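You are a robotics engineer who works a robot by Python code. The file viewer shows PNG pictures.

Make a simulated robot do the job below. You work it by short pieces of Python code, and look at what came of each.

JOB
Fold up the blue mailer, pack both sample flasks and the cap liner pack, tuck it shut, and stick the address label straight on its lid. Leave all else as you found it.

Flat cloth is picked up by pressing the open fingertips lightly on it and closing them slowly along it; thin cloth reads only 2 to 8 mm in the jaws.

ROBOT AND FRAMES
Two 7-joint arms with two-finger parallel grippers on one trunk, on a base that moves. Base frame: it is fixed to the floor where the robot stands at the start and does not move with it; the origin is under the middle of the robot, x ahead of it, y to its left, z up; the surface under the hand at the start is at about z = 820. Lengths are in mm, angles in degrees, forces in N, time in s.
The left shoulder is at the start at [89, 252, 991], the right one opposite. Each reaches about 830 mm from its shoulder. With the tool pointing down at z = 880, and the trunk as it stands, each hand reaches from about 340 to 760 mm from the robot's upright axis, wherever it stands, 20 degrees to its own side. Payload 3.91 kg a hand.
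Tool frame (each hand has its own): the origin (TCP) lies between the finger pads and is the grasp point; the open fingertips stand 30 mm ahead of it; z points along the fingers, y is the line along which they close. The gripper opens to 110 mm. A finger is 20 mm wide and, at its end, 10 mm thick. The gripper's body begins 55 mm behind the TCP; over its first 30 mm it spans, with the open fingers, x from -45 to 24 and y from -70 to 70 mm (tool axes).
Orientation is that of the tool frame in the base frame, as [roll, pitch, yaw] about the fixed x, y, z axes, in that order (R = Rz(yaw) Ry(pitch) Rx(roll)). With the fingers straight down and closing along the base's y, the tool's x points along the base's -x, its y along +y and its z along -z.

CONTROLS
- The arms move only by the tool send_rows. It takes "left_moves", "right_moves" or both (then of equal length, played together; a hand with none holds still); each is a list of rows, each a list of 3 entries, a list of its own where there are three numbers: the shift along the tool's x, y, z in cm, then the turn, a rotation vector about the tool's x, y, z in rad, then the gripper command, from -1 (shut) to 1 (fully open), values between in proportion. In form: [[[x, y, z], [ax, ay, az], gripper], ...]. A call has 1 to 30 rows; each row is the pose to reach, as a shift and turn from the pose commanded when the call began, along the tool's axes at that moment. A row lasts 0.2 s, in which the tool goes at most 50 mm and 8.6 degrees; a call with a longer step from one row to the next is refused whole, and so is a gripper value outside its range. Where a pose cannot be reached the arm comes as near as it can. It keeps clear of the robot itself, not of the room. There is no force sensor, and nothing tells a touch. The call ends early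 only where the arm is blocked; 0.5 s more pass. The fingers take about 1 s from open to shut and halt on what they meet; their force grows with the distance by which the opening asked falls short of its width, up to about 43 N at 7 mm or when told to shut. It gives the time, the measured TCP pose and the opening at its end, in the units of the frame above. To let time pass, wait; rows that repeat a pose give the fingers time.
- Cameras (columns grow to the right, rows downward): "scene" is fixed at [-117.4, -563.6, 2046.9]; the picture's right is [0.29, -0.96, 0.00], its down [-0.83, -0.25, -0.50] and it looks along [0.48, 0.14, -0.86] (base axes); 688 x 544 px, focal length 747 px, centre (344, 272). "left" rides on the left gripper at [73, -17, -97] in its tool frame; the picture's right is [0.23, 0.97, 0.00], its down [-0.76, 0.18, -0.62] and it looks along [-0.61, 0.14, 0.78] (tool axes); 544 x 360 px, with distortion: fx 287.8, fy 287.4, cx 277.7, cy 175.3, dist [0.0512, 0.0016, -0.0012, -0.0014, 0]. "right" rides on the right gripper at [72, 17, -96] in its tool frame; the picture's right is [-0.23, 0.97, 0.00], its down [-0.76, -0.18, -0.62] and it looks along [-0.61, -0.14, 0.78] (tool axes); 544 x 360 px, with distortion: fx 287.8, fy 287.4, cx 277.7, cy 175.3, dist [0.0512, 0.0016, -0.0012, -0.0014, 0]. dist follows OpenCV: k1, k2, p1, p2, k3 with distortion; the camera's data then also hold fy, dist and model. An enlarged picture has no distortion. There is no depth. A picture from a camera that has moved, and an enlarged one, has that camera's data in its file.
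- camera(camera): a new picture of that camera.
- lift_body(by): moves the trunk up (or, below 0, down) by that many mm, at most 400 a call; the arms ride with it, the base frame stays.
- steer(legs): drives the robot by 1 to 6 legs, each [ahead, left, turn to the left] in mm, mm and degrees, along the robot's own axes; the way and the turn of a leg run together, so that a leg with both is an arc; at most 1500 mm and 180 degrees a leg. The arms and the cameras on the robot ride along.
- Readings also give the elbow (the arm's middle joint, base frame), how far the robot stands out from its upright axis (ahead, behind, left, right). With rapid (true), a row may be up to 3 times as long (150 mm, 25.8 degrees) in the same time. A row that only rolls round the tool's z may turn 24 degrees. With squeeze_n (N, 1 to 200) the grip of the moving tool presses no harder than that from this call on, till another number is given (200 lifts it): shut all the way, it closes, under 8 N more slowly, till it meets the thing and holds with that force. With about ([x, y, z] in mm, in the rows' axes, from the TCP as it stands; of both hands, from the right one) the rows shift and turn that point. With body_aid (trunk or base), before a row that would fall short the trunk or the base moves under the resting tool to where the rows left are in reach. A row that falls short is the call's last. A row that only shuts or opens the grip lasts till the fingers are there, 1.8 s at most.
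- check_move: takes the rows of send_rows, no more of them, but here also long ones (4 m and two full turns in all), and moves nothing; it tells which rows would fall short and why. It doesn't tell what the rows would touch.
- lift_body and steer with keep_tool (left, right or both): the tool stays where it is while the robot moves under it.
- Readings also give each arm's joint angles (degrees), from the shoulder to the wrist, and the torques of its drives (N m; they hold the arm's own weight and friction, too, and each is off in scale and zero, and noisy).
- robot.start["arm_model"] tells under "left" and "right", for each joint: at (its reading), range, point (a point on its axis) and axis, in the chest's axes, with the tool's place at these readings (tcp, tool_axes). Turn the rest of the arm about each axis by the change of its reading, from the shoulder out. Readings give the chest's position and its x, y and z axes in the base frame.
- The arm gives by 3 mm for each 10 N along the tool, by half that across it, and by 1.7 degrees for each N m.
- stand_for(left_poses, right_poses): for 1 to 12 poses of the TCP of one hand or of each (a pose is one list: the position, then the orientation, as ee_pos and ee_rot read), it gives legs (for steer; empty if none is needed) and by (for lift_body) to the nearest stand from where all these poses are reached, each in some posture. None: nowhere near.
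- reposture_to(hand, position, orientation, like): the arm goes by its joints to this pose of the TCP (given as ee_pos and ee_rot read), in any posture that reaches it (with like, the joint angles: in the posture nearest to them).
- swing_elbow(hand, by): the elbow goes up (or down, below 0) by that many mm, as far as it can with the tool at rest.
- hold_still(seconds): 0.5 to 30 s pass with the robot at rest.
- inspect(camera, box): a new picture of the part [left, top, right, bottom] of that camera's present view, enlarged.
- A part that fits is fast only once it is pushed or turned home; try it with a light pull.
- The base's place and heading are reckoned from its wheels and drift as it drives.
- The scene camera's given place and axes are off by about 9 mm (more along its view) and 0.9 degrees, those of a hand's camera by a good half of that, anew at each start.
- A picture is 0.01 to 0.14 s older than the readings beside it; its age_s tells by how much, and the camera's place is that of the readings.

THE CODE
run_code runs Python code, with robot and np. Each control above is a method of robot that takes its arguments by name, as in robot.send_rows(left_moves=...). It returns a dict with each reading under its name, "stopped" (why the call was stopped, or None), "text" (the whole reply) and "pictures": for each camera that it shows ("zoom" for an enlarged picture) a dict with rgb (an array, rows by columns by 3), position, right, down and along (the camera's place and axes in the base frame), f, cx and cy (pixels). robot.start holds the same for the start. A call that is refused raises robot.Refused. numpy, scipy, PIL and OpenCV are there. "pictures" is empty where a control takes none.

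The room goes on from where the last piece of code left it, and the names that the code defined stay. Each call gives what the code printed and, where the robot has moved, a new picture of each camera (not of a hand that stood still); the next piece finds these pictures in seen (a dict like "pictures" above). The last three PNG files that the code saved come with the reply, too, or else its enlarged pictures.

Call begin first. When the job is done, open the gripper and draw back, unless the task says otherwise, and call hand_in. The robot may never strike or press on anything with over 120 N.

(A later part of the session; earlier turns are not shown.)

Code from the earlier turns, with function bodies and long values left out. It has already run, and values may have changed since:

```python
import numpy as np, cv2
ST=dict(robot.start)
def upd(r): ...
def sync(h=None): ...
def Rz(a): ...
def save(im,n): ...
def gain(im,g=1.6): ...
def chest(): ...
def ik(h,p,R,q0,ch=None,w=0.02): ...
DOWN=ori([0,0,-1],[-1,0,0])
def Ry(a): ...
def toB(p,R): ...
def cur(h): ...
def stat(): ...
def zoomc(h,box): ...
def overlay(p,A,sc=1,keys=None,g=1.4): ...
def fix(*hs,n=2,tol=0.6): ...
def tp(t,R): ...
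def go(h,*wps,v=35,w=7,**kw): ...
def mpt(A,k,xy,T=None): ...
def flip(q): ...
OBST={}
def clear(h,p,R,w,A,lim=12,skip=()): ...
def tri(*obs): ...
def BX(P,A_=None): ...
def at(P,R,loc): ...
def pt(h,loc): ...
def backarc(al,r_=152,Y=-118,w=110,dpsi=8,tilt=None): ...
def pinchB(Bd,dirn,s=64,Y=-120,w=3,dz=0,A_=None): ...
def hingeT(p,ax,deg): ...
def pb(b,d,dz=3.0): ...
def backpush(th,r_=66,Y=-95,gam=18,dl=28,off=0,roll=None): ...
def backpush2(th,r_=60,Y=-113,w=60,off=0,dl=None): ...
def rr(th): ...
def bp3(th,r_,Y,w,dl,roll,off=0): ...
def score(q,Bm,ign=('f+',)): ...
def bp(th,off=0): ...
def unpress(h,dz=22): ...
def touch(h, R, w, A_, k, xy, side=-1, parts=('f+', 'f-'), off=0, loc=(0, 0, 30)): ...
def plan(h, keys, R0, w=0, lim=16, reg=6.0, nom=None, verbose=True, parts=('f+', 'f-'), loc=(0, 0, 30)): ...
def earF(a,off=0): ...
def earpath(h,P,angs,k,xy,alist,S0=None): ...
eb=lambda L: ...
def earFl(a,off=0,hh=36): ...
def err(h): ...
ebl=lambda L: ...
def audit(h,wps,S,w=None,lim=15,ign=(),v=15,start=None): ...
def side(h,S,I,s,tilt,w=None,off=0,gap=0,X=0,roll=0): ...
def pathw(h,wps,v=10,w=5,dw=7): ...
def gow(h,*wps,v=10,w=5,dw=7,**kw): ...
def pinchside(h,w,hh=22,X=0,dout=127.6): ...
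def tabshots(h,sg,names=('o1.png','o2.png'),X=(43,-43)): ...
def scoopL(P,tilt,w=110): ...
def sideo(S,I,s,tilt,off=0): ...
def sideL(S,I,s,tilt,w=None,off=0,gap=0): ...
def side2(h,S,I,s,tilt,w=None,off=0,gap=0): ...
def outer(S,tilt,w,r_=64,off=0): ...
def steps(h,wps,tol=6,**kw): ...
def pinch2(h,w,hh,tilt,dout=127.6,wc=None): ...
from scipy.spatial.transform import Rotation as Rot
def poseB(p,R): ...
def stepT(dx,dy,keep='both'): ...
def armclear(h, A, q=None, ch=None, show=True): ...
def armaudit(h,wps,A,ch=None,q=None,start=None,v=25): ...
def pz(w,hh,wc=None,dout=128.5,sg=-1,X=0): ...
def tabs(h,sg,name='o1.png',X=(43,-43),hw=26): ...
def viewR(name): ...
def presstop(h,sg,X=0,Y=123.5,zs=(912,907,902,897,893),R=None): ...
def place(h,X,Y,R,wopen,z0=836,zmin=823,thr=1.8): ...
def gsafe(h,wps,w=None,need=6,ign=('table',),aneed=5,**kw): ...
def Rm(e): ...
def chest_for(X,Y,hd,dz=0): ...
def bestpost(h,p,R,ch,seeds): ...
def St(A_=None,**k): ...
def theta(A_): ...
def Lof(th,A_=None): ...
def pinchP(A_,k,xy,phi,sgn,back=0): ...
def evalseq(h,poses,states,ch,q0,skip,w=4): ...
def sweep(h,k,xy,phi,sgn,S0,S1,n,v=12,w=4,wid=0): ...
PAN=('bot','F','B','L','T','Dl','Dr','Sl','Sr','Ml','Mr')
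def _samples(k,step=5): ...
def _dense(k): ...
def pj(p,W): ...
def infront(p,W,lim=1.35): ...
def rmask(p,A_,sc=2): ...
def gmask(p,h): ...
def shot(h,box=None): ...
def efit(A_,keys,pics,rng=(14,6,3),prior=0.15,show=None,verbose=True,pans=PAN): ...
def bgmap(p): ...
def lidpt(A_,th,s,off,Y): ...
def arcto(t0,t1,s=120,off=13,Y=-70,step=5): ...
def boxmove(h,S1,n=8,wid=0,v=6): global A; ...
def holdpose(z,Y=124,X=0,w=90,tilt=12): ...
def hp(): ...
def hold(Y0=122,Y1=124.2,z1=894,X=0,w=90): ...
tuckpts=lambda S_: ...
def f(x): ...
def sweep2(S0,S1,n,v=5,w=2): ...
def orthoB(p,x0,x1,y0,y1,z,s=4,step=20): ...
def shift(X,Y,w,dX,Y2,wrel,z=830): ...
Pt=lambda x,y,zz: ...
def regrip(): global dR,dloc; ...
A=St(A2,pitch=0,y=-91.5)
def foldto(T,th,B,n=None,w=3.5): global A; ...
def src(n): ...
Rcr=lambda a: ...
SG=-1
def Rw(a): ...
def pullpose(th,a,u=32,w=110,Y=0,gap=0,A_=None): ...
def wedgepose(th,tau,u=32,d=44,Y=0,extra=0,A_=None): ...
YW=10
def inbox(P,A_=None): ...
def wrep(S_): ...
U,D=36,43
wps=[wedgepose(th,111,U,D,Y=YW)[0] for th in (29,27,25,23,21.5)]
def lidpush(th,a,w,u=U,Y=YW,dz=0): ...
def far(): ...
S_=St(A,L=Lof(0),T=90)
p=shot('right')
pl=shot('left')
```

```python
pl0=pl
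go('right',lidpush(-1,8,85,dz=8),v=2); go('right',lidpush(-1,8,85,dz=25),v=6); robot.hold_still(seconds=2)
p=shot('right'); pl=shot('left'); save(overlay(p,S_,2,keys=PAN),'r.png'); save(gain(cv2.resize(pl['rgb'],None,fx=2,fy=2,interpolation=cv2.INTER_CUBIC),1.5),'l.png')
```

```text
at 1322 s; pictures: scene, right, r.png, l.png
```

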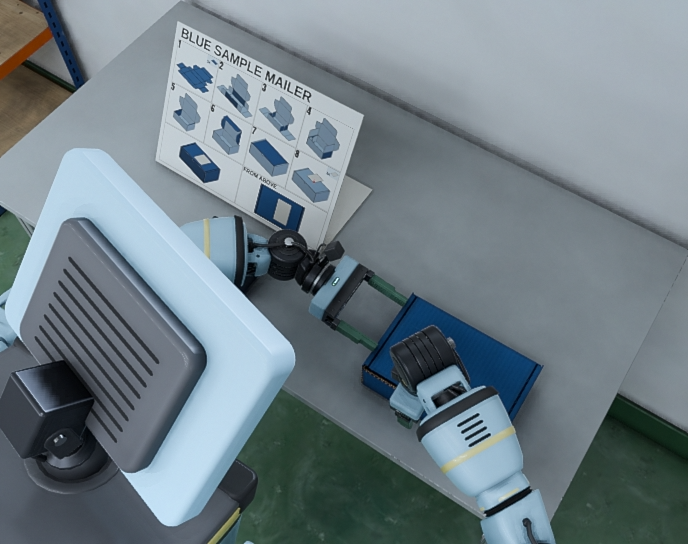

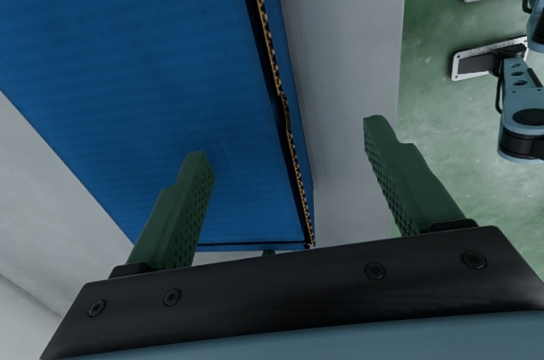

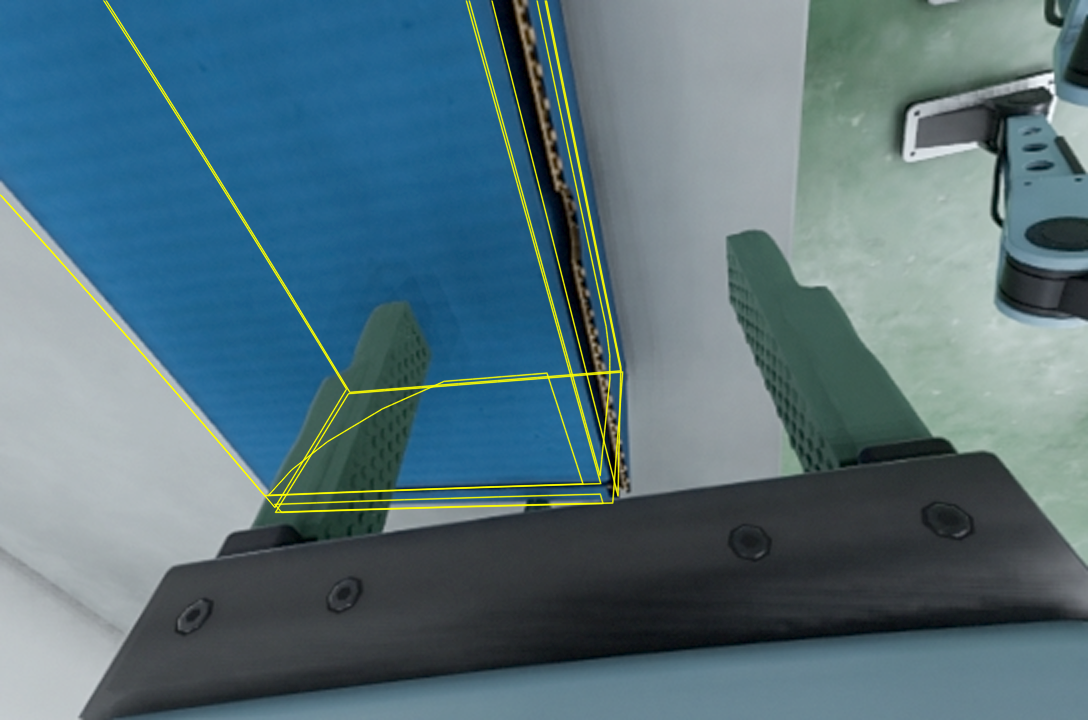

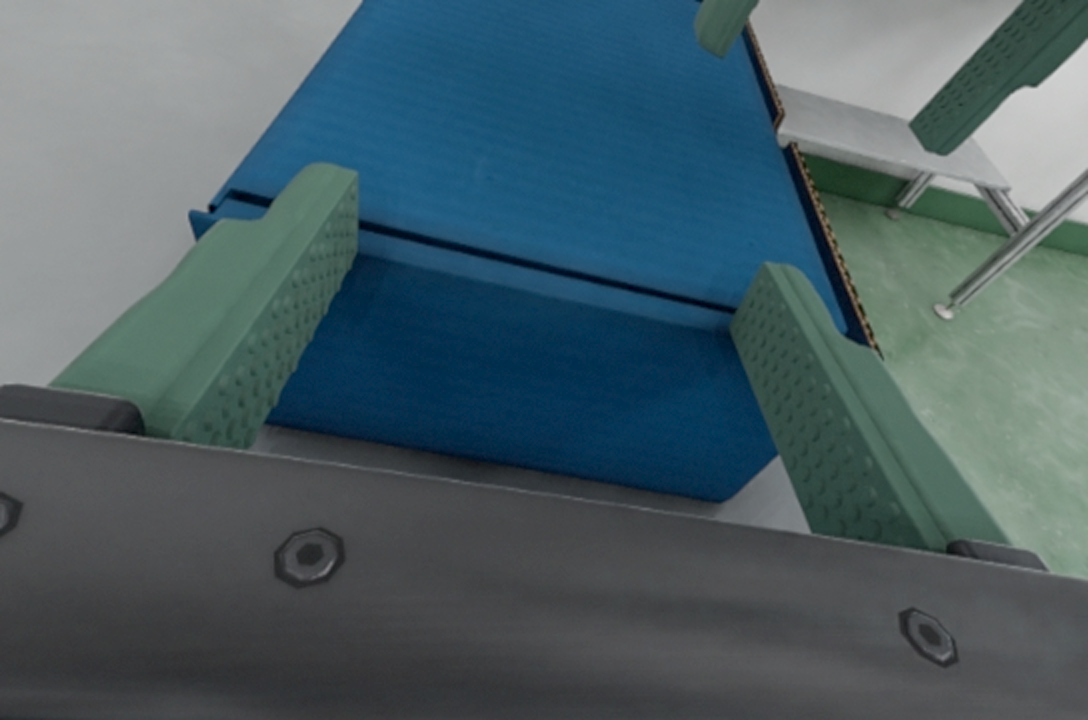

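```python
go('right',lidpush(-1,8,85,dz=4),v=5); fix('right')
for dz in (0,-2,-4,-6,-8):
    go('right',lidpush(-1,8,85,dz=dz),v=2); e=err('right'); print(dz,far(),e.round(1),np.round(ST['right_joint torques'],1))
    if e[2]>3: break
p=shot('right'); pl=shot('left'); save(gain(cv2.resize(pl['rgb'],None,fx=2,fy=2,interpolation=cv2.INTER_CUBIC),1.5),'l.png')
```

```text
0 [-46.6  11.9 906.4] [-1.1  1.6  0.6] [15.2  1.5  8.2  1.8 -0.3  0.1  0. ]
-2 [-47.6   9.9 904.5] [-2.1 -0.4  0.7] [14.5  2.2  7.9  2.4 -0.2  0.2  0. ]
-4 [-45.9  11.3 901.8] [-0.4  1.1  0. ] [14.7  1.3  7.7  1.8 -0.1  0.3 -0. ]
-6 [-45.7  11.3 901.7] [-0.5  1.   1.5] [12.7  2.7  7.   1.9 -0.1  0.1  0. ]
-8 [-46.6  10.7 902.5] [-1.4  0.4  4.2] [11.6  1.1  5.5  0.5 -0.2  0.4 -0. ]
at 1327 s; pictures: scene, right, l.png
```

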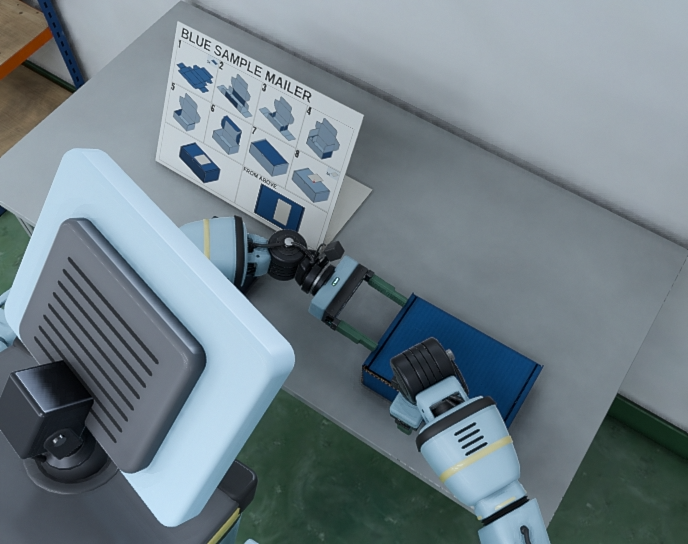

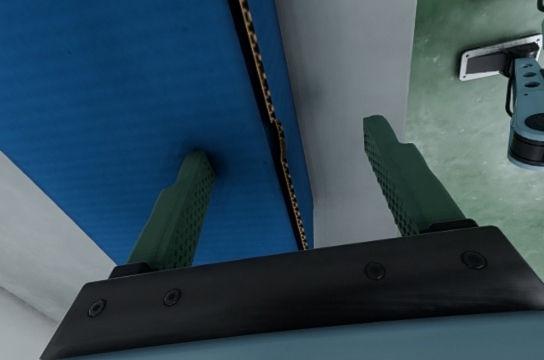

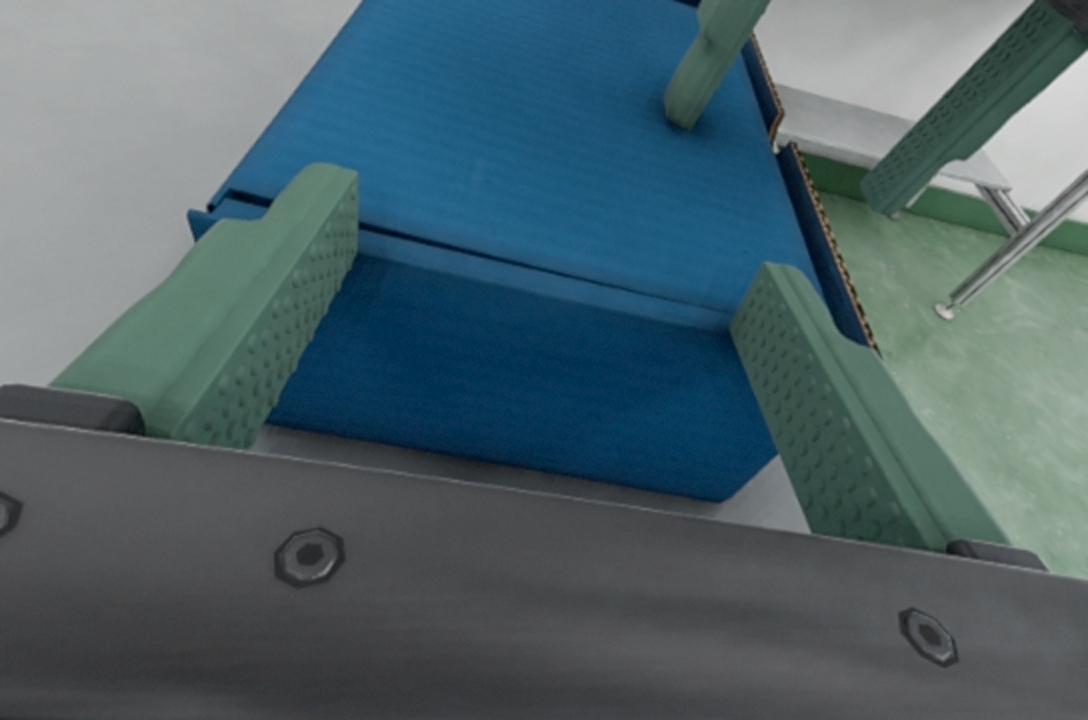

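```python
go('right',lidpush(-1,8,85,dz=4),v=3); go('right',lidpush(-1,8,85,dz=40),v=10)
A['L']=Lof(-2); A['T']=88
go('right',(np.array([-90,-110,1090.]),Rw(10),85),v=25)
go('left',holdpose(905,Y=124),v=3); go('left',holdpose(925,Y=126),v=6)
gsafe('left',[holdpose(985,Y=215,tilt=5,X=-30,w=110)],v=15)
p=shot('right'); pl=shot('left')
A5=efit(A,['x','y','yaw','B','L','F'],[pl,p],prior=0.2,show=('l.png','r.png'))
```

```text
{} ({'fore:disp': 42}, 'e0', 'm43', array([ 90.,  34., -82.,  86., -19.,  37., -93.]), array([-222.,  574., 1056.]))
{'x': 8.9, 'y': -87.4, 'yaw': -1.1, 'B': 92.2, 'L': 89.4, 'F': 86.2} theta -1.6 n {'bot': 31, 'F': 105, 'B': 58, 'L': 7, 'Sl': 74, 'Sr': 4, 'Mr': 33, 'T': 31, 'Ml': 25} med 0.47 p90 1.46
at 1335 s; pictures: scene, right, left, l.png, r.png
```

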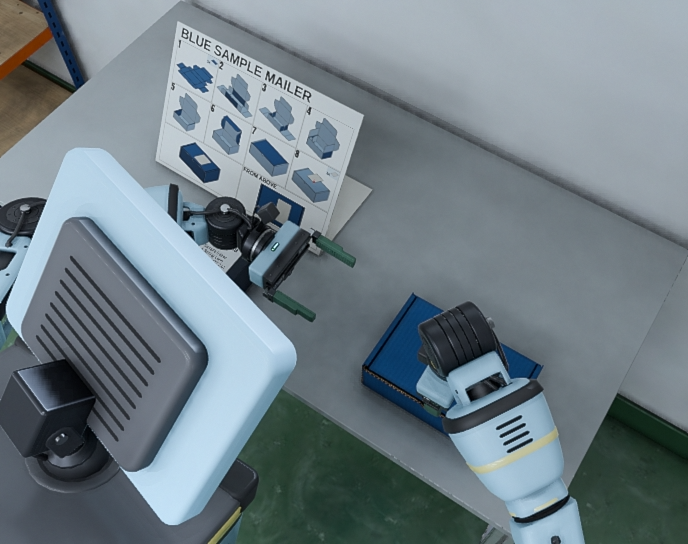

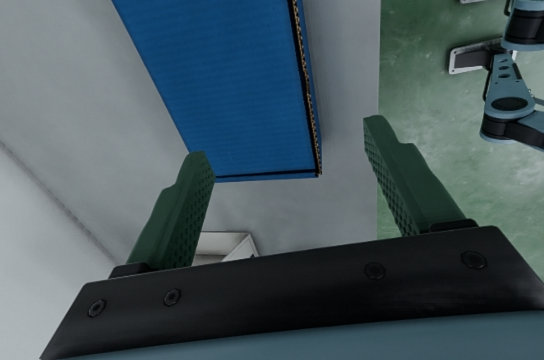

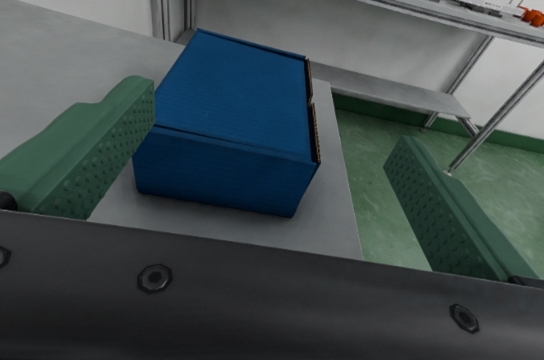

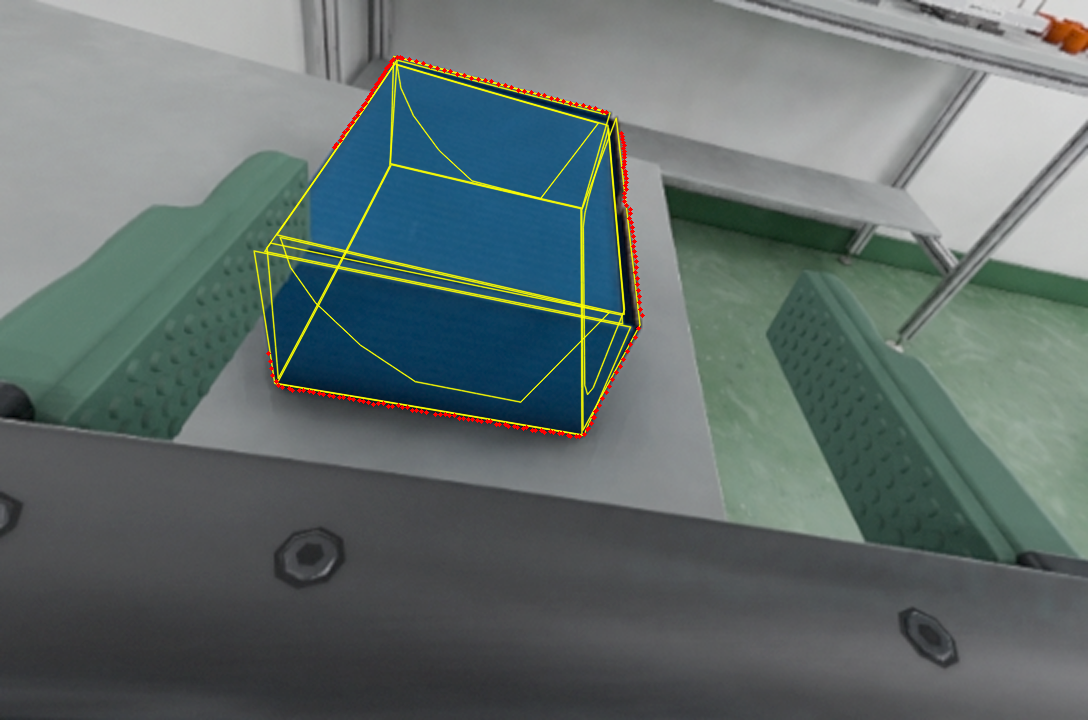

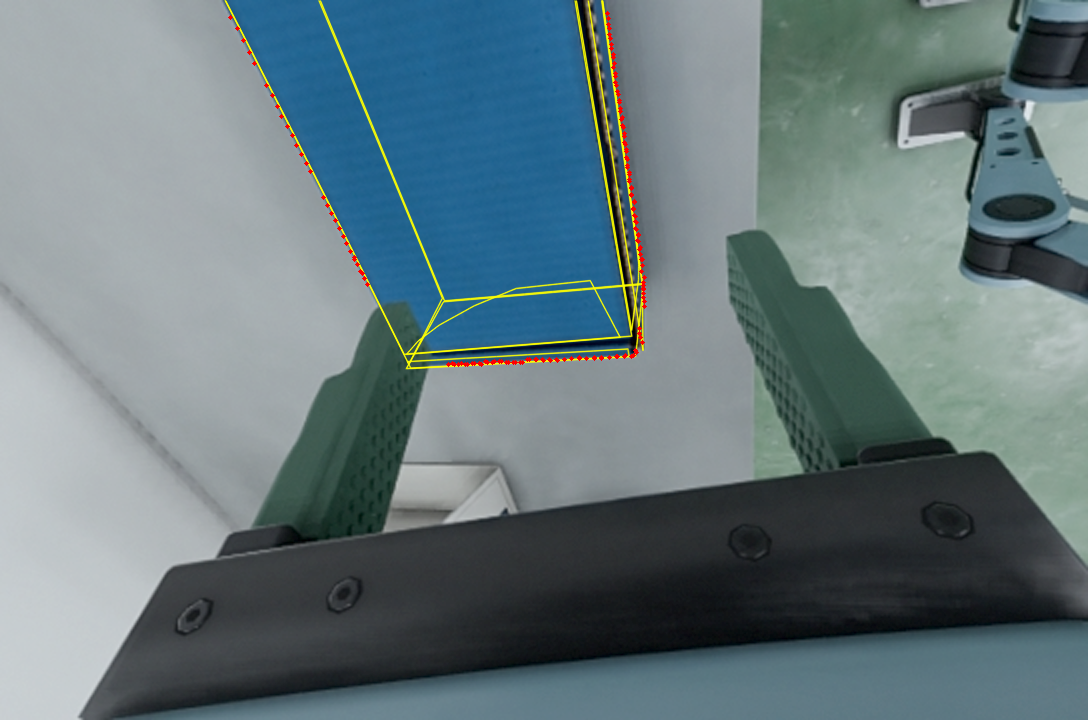

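```python
A.update(A5); print(OBST, DOWN)
p0,R0_=cur('left'); print(p0)
wps=[(p0+[-30,0,70],R0_,110),(np.array([-120,250,1070.]),Rz(70)@DOWN@Ry(-0),110),(np.array([-170,385,1060.]),DOWN,110)]
print(audit('left',wps,A,w=110,lim=60),armaudit('left',wps,A))
```

```text
{'card': (array([184.5, 468. , 950. ]), array([[ 0.9,  0. ,  0.5],
       [ 0. ,  1. ,  0. ],
       [-0.5,  0. ,  0.9]]), array([  4., 210., 153.])), 'disp': (array([-10., 405., 860.]), array([[1., 0., 0.],
       [0., 1., 0.],
       [0., 0., 1.]]), array([65., 70., 42.])), 'cardfoot': (array([200., 476., 823.]), array([[1., 0., 0.],
       [0., 1., 0.],
       [0., 0., 1.]]), array([ 97., 212.,   3.]))} [[-1.  0.  0.]
 [ 0.  1.  0.]
 [ 0.  0. -1.]]
[-18.4 157.8 997.6]
{} ({}, 'e0', 'm16', array([ 133.,   55.,  -96.,  128.,  -75.,   91., -107.]), array([-287.,  670., 1235.]))
at 1335 s; pictures: none, as the robot has not moved
```

```python
go('left',*wps,v=25,w=6); stat()
pd1=shot('left'); save(cv2.resize(pd1['rgb'],None,fx=2,fy=2,interpolation=cv2.INTER_CUBIC),'l.png')
z=zoomc('scene',[230,130,370,260]); save(z['rgb'],'z.png')
```

```text
left tcp [-171.7  383.9 1061. ] tip [-171.7  384.  1031. ] err [-1.7 -1.1  1. ] aerr [ 0.2 -0.  -0.1] w 110.2 q [ 149.3   52.4 -114.7  127.8  -70.5   81.2 -109.7]
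right tcp [ -91.8 -112.2 1090.5] tip [ -86.4 -112.  1061. ] err [-1.8 -2.2  0.5] aerr [ 0.4 -0.4  0.2] w 84.6 q [ 109.9   55.1  -65.4  115.1   88.4 -104.6  -32.6]
at 1342 s; pictures: scene, left, l.png, z.png
```

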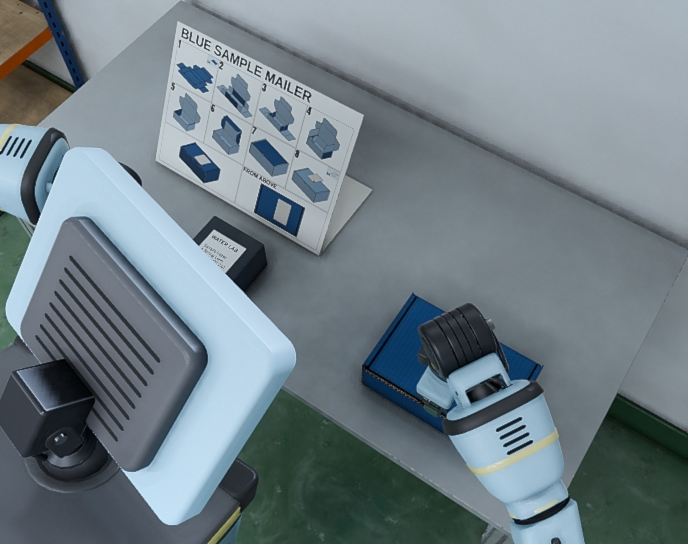

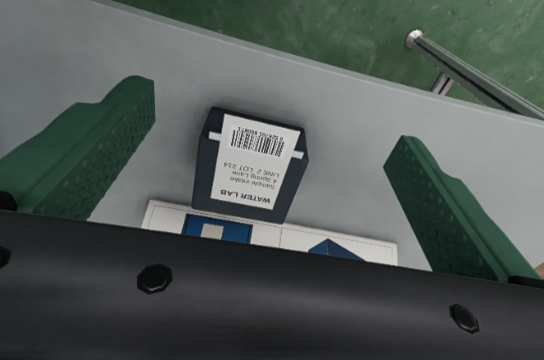

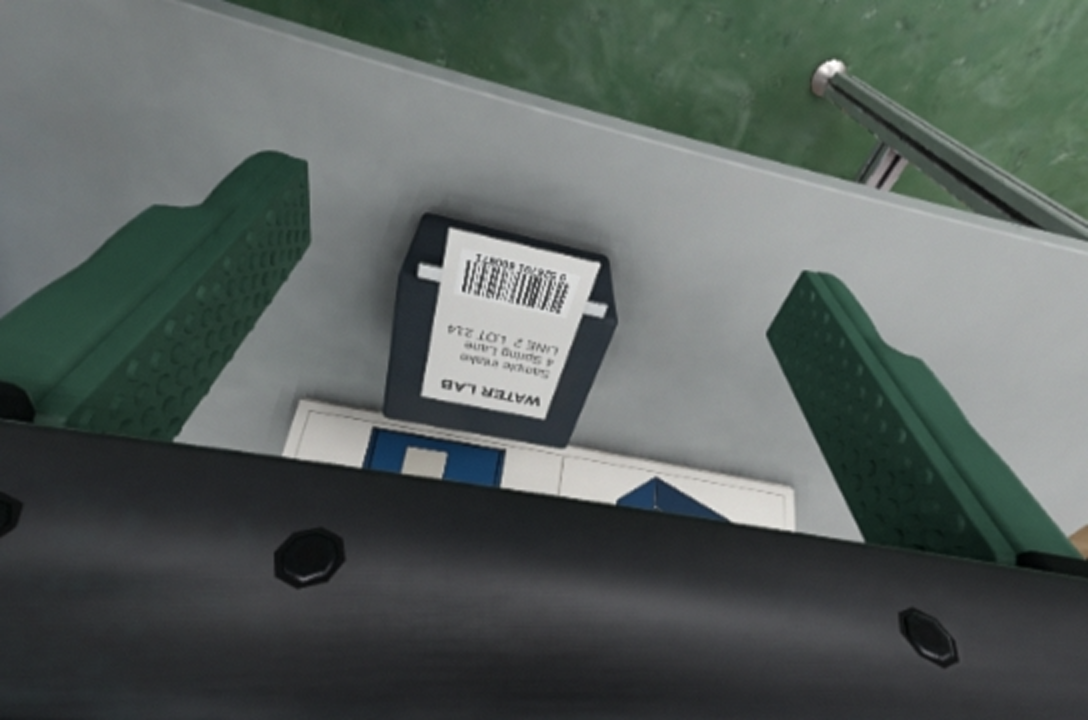

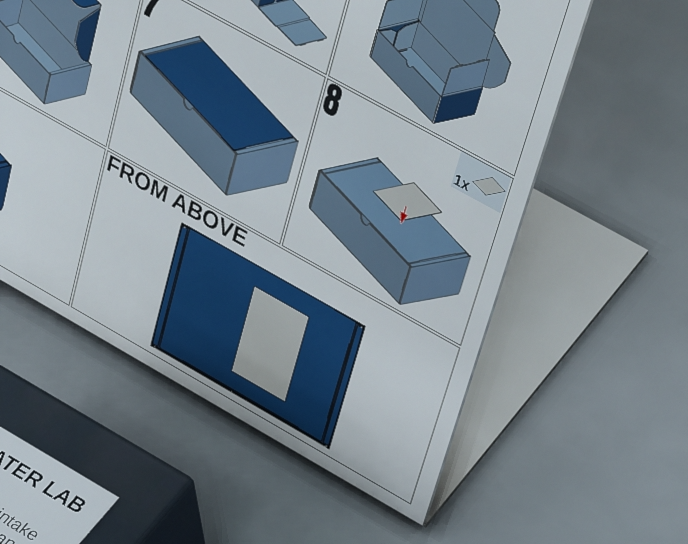

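```python
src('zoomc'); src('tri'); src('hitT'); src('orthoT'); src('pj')
z1=shot('left',[170,85,350,235]); save(z1['rgb'],'z1.png'); print(z1['rgb'].shape)
wps=[(np.array([-150,330,1010.]),Rz(35)@Ry(-25)@DOWN,110)]
print(wps[0][1].round(2))
print(audit('left',wps,A,w=110,lim=60),armaudit('left',wps,A))
```

```text
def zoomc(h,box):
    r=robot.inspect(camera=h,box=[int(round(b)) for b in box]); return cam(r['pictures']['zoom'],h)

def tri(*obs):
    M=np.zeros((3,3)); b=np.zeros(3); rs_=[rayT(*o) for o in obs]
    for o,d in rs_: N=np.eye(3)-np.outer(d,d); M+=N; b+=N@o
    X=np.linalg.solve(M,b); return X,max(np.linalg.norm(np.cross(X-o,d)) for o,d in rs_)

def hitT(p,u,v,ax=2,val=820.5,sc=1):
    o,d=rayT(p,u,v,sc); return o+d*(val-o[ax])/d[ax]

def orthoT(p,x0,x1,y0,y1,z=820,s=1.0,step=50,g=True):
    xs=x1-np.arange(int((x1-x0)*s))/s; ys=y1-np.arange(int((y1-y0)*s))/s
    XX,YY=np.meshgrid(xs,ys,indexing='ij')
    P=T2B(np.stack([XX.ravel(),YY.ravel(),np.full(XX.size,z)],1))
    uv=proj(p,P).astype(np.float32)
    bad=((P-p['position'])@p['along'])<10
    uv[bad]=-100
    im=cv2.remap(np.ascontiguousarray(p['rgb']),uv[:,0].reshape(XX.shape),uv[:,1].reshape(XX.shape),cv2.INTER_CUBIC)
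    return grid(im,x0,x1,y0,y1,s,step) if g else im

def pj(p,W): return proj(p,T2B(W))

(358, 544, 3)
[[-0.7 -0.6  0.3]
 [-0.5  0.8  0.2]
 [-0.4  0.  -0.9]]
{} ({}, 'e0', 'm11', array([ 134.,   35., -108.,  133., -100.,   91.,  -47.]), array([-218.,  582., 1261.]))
at 1342 s; pictures: z1.png
```

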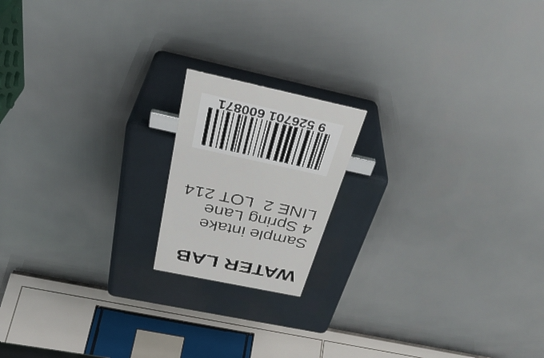

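```python
wps=[(np.array([-150,280,1000.]),Rz(45)@Ry(-20)@DOWN,110)]
gsafe('left',wps,w=110,v=25); stat()
pd2=shot('left'); 
c=pj(pd2,np.array([[-50,400,900.]]))[0]; print(c)
z2=shot('left',[c[0]-100,c[1]-66,c[0]+100,c[1]+66]); save(cv2.resize(z2['rgb'],None,fx=2,fy=2,interpolation=cv2.INTER_CUBIC),'z2.png'); save(cv2.resize(z1['rgb'],None,fx=2,fy=2,interpolation=cv2.INTER_CUBIC),'z1.png')
```

```text
{} ({}, 'e0', 'm15', array([ 133.,   25., -108.,  124.,  -93.,   89.,  -37.]), array([-195.,  531., 1263.]))
left tcp [-148.1  280.7 1003. ] tip [-140.8  288.   974.8] err [1.9 0.7 3. ] aerr [ 0.1 -0.1  0.3] w 110.2 q [ 145.6   20.9 -119.6  124.6  -86.4   76.1  -37.2]
right tcp [ -91.9 -112.  1090.6] tip [ -86.4 -111.8 1061.1] err [-1.9 -2.   0.6] aerr [ 0.4 -0.4  0.2] w 84.6 q [ 110.    55.1  -65.4  115.1   88.5 -104.7  -32.6]
[267.1 164.8]
at 1344 s; pictures: scene, left, z2.png, z1.png
```

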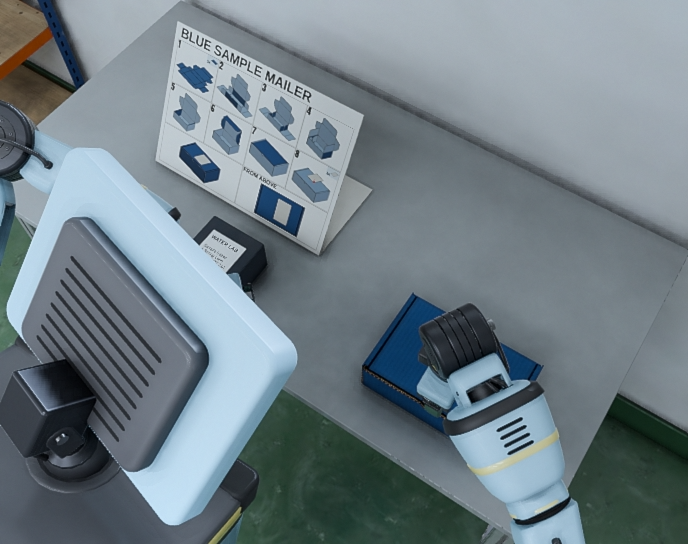

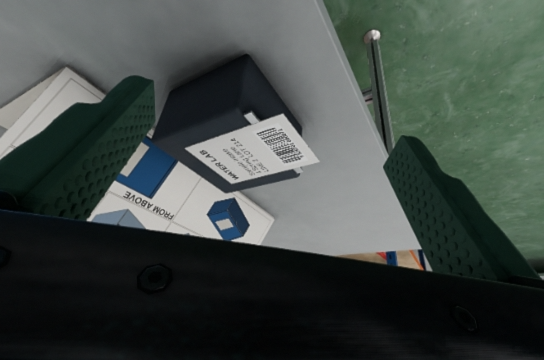

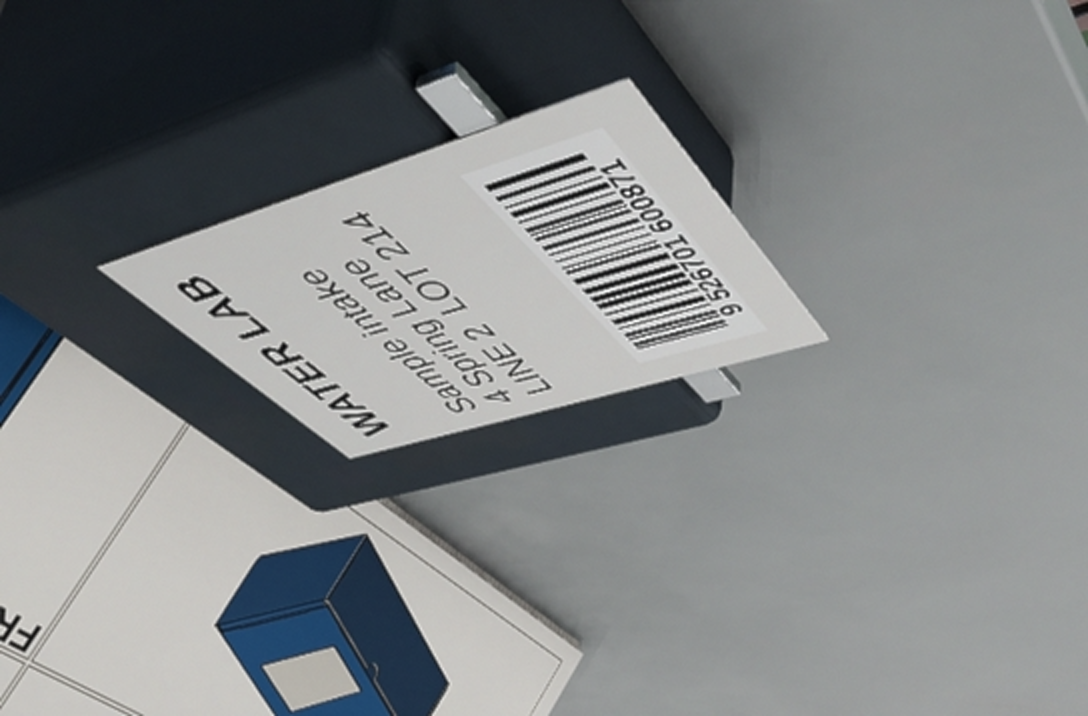

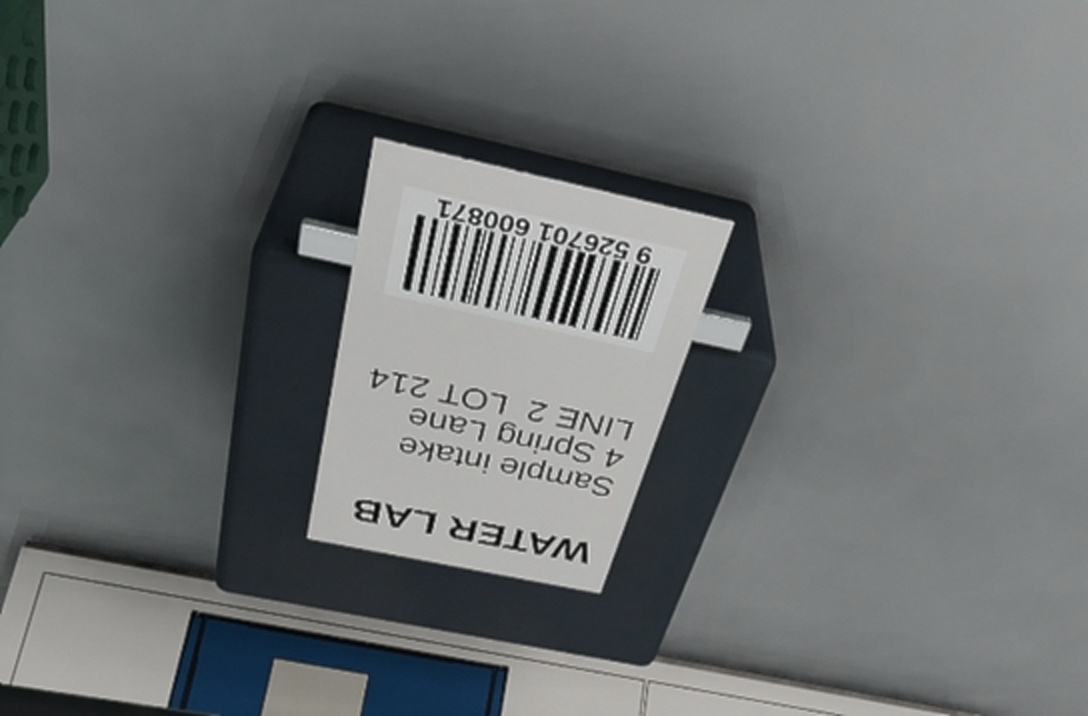

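```python
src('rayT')
f=lambda u,v:((u-0.5)/2,(v-0.5)/2)
pts={'nr':((374,137),(629,78)),'nl':((734,221),(829,339)),'fr':((307,538),(97,267)),'fl':((601,592),(351,458)),
'bar_rf':((301,226),(457,72)),'bar_rb':((298,255),(416,90)),'bar_lf':((750,322),(741,392)),'bar_lb':((742,351),(707,401)),'disp_fl':((652,665),(316,512))}
LP={}
for k,(a,b) in pts.items():
    X,e=tri((z1,*f(*a)),(z2,*f(*b))); LP[k]=X; print(k,X.round(1),round(e,1))
n=np.linalg.norm
print(n(LP['nr']-LP['nl']),n(LP['fr']-LP['fl']),n(LP['nr']-LP['fr']),n(LP['nl']-LP['fl']))
d=(LP['fr']+LP['fl']-LP['nr']-LP['nl']); print('yaw',np.degrees(np.arctan2(d[1],d[0])),'pitch',np.degrees(np.arctan2(d[2],d[0])))
```

```text
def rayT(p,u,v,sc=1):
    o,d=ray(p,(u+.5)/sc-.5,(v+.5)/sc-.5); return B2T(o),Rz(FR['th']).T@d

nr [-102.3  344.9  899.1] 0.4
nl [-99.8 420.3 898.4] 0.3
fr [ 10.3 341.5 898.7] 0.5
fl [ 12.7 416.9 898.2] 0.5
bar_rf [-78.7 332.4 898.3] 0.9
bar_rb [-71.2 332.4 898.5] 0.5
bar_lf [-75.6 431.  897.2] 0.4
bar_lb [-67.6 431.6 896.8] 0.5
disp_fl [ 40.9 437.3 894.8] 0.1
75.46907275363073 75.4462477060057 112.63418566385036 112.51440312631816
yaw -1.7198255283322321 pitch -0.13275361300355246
at 1344 s; pictures: none, as the robot has not moved
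```

```python
LYAW=-1.7
def Rlab(pitch=0,yaw=LYAW): return Rz(yaw)@Ry(pitch)@np.c_[[0,-1,0],[0,0,-1],[1,0,0]].astype(float)
LN=(LP['nr']+LP['nl'])/2; print(LN, Rlab(10)[:,2])
Rp=Rlab(0); pick=(tp(LN+Rp[:,2]*19,Rp),Rp); pre=(pick[0]-Rp[:,2]*60,Rp)
Rq=Rlab(10,A['yaw']); plc=(tp(BX([-37,0,922]),Rq),Rq)
print(ST['chest position'],ST['trunk travel left (down, up)'])
seeds=[ST['left_joint angles'],[60,30,-60,100,0,0,0],[30,30,-30,110,0,0,-90],[30,30,-30,110,0,0,90],[80,40,-80,110,-60,60,0]]
for X,Y in ((-640,60),(-700,60),(-700,140),(-640,140),(-760,140)):
    ch=chest_for(X,Y,0,26); print('--',X,Y)
    for nm,P in(('pre',pre),('pick',pick),('plc',plc)):
        o=bestpost('left',P[0],P[1],ch,seeds); o.sort(key=lambda x:-x[4])
        print(nm,[(list(x[1].astype(int)),list(x[2].astype(int)),x[4]) for x in o[:2]])
```

```text
[-101.1  382.6  898.7] [ 1.  -0.  -0.2]
[-53.7, -196.4, 1175.1] [-428.0, 86.0]
-- -640 60
pre [([np.int64(6), np.int64(4), np.int64(13), np.int64(125), np.int64(40), np.int64(-20), np.int64(59)], [np.int64(-660), np.int64(340), np.int64(838)], 19), ([np.int64(4), np.int64(16), np.int64(6), np.int64(125), np.int64(5), np.int64(-14), np.int64(102)], [np.int64(-667), np.int64(407), np.int64(852)], 19)]
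pick [([np.int64(16), np.int64(17), np.int64(2), np.int64(116), np.int64(4), np.int64(-16), np.int64(103)], [np.int64(-605), np.int64(408), np.int64(842)], 28), ([np.int64(17), np.int64(3), np.int64(12), np.int64(116), np.int64(37), np.int64(-22), np.int64(60)], [np.int64(-598), np.int64(336), np.int64(828)], 26)]
plc [([np.int64(113), np.int64(-21), np.int64(-128), np.int64(71), np.int64(-161), np.int64(82), np.int64(35)], [np.int64(-280), np.int64(171), np.int64(1133)], 2), ([np.int64(55), np.int64(-21), np.int64(-52), np.int64(71), np.int64(123), np.int64(61), np.int64(-23)], [np.int64(-414), np.int64(171), np.int64(909)], 2)]
-- -700 60
pre [([np.int64(16), np.int64(17), np.int64(2), np.int64(116), np.int64(4), np.int64(-16), np.int64(103)], [np.int64(-665), np.int64(410), np.int64(843)], 28), ([np.int64(17), np.int64(3), np.int64(12), np.int64(116), np.int64(37), np.int64(-22), np.int64(60)], [np.int64(-658), np.int64(338), np.int64(829)], 26)]
pick [([np.int64(26), np.int64(17), np.int64(-1), np.int64(105), np.int64(4), np.int64(-16), np.int64(103)], [np.int64(-605), np.int64(408), np.int64(843)], 39), ([np.int64(28), np.int64(4), np.int64(10), np.int64(105), np.int64(35), np.int64(-21), np.int64(60)], [np.int64(-599), np.int64(338), np.int64(831)], 27)]
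plc [([np.int64(68), np.int64(-21), np.int64(-55), np.int64(55), np.int64(130), np.int64(58), np.int64(-14)], [np.int64(-423), np.int64(170), np.int64(953)], 2), ([np.int64(92), np.int64(-15), np.int64(-97), np.int64(55), np.int64(-12), np.int64(-71), np.int64(-170)], [np.int64(-355), np.int64(196), np.int64(1036)], 2)]
-- -700 140
pre [([np.int64(17), np.int64(4), np.int64(-3), np.int64(118), np.int64(-6), np.int64(-19), np.int64(99)], [np.int64(-661), np.int64(413), np.int64(828)], 26), ([np.int64(17), np.int64(-10), np.int64(7), np.int64(118), np.int64(27), np.int64(-22), np.int64(55)], [np.int64(-658), np.int64(337), np.int64(832)], 13)]
pick [([np.int64(27), np.int64(4), np.int64(-4), np.int64(107), np.int64(-6), np.int64(-19), np.int64(99)], [np.int64(-602), np.int64(412), np.int64(830)], 27), ([np.int64(27), np.int64(-10), np.int64(8), np.int64(107), np.int64(26), np.int64(-21), np.int64(55)], [np.int64(-599), np.int64(338), np.int64(834)], 13)]
plc []
-- -640 140
pre [([np.int64(6), np.int64(3), np.int64(-2), np.int64(126), np.int64(-5), np.int64(-17), np.int64(97)], [np.int64(-664), np.int64(410), np.int64(838)], 18), ([np.int64(6), np.int64(-10), np.int64(5), np.int64(126), np.int64(30), np.int64(-20), np.int64(54)], [np.int64(-661), np.int64(340), np.int64(841)], 13)]
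pick [([np.int64(17), np.int64(4), np.int64(-3), np.int64(118), np.int64(-6), np.int64(-19), np.int64(99)], [np.int64(-601), np.int64(412), np.int64(828)], 26), ([np.int64(17), np.int64(-10), np.int64(7), np.int64(118), np.int64(27), np.int64(-22), np.int64(55)], [np.int64(-599), np.int64(335), np.int64(832)], 13)]
plc []
-- -760 140
pre [([np.int64(27), np.int64(4), np.int64(-4), np.int64(107), np.int64(-6), np.int64(-19), np.int64(100)], [np.int64(-662), np.int64(414), np.int64(830)], 27), ([np.int64(27), np.int64(-10), np.int64(8), np.int64(107), np.int64(26), np.int64(-21), np.int64(56)], [np.int64(-659), np.int64(339), np.int64(834)], 13)]
pick [([np.int64(37), np.int64(3), np.int64(-4), np.int64(95), np.int64(-5), np.int64(-16), np.int64(99)], [np.int64(-605), np.int64(410), np.int64(842)], 26), ([np.int64(37), np.int64(-9), np.int64(9), np.int64(95), np.int64(26), np.int64(-19), np.int64(55)], [np.int64(-603), np.int64(344), np.int64(846)], 14)]
plc []
at 1344 s; pictures: none, as the robot has not moved
```

```python
print(ST['stands out'])
go('left',(np.array([-140,330,1100.]),Rz(20)@Ry(-35)@DOWN,110),v=25,w=6)
r=stepT(-130,-65,keep=None); stat()
```

```text
[526.0, 280.0, 417.0, 584.0]
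step -130 -65 t 1.9 None axis [-686.8  106. ] -17.7 []
left tcp [-271.2  270.4 1102.3] tip [-255.1  276.5 1077.7] err [0. 0. 0.] aerr [0. 0. 0.] w 110.2 q [ 152.8   36.4 -110.2  136.2  -96.6   87.1  -62.8]
right tcp [-222.9 -173.6 1090.9] tip [-217.5 -173.4 1061.4] err [0. 0. 0.] aerr [0. 0. 0.] w 84.6 q [ 109.8   55.1  -65.5  115.1   88.4 -104.6  -32.6]
at 1348 s; pictures: scene, right, left
```

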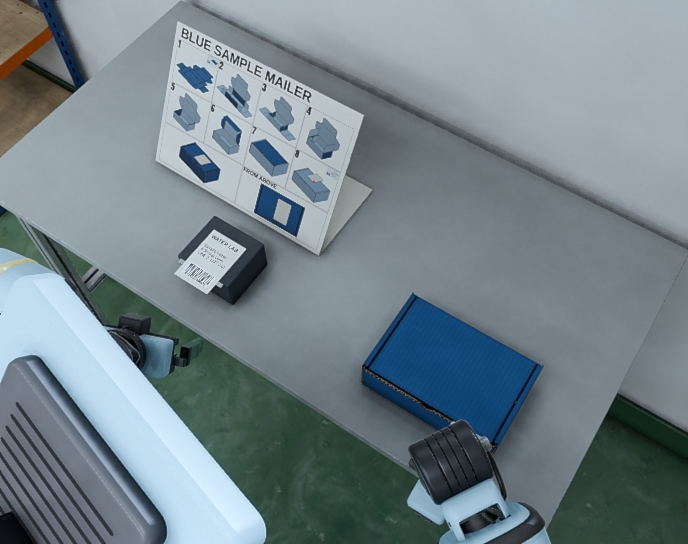

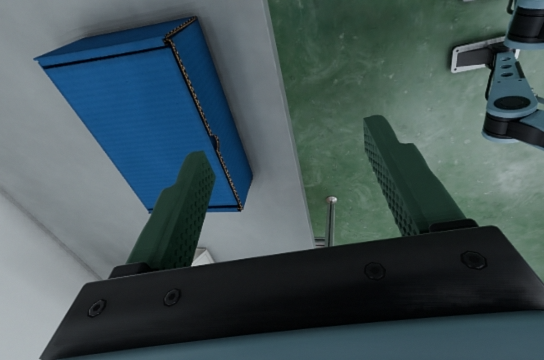

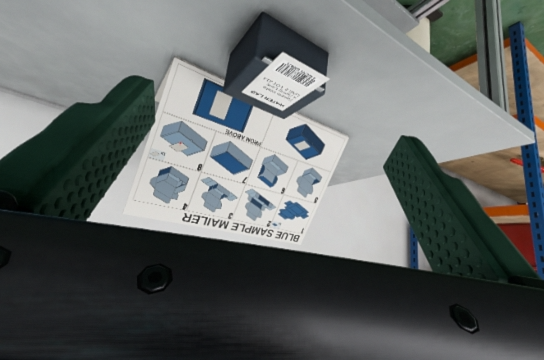

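```python
zc=shot('left',[185,65,275,135]); save(cv2.resize(np.ascontiguousarray(zc['rgb'][::-1,::-1]),None,fx=1.5,fy=1.5,interpolation=cv2.INTER_CUBIC),'zc.png')
Pt=np.array([-230,383,1060.]); Rt=Rlab(15)
q,e=ik('left',*toB(Pt,Rt),[25,15,0,125,0,-50,100],chest(),w=0.05); print(q.round(),e)
pb,Rb_=toB(Pt,Rt)
r=robot.reposture_to(hand='left',position=list(map(float,pb)),orientation=list(map(float,Rot.from_matrix(Rb_).as_euler('xyz',degrees=True))),like=list(map(float,q))); upd(r); sync('left'); print(r['stopped']); stat()
```

```text
[ 29.  21.   3. 142.  14. -71. 104.] 42.95527873017774
Traceback (most recent call last):
  File "code248", line 6, in <module>
    r=robot.reposture_to(hand='left',position=list(map(float,pb)),orientation=list(map(float,Rot.from_matrix(Rb_).as_euler('xyz',degrees=True))),like=list(map(float,q))); upd(r); sync('left'); print(r['stopped']); stat()
Refused: it found no way there; nothing moved
at 1348 s; pictures: scene, zc.png
```

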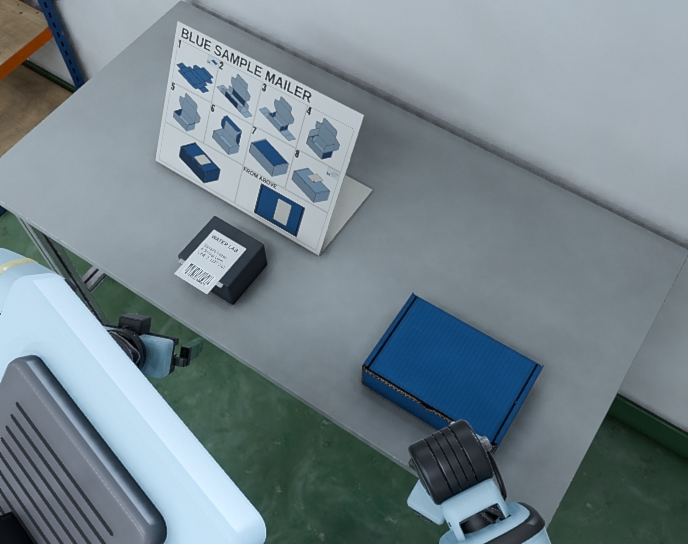

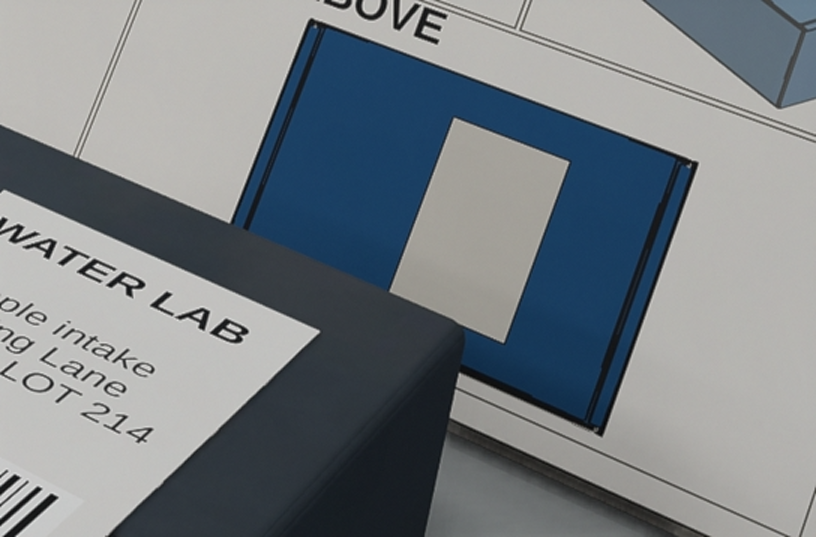

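```python
zs=zoomc('scene',[248,176,314,242]); print(zs['rgb'].shape); save(cv2.resize(zs['rgb'],None,fx=1.6,fy=1.6,interpolation=cv2.INTER_CUBIC),'zs.png')
zs2=zoomc('scene',[170,132,230,192]); save(cv2.resize(zs2['rgb'],None,fx=1.6,fy=1.6,interpolation=cv2.INTER_CUBIC),'zs2.png')
zs3=shot('left',[275,115,335,165]); save(cv2.resize(np.ascontiguousarray(zs3['rgb'][::-1,::-1]),None,fx=1.6,fy=1.6,interpolation=cv2.INTER_CUBIC),'zs3.png')
```

```text
(544, 688, 3)
at 1348 s; pictures: zs.png, zs2.png, zs3.png
```

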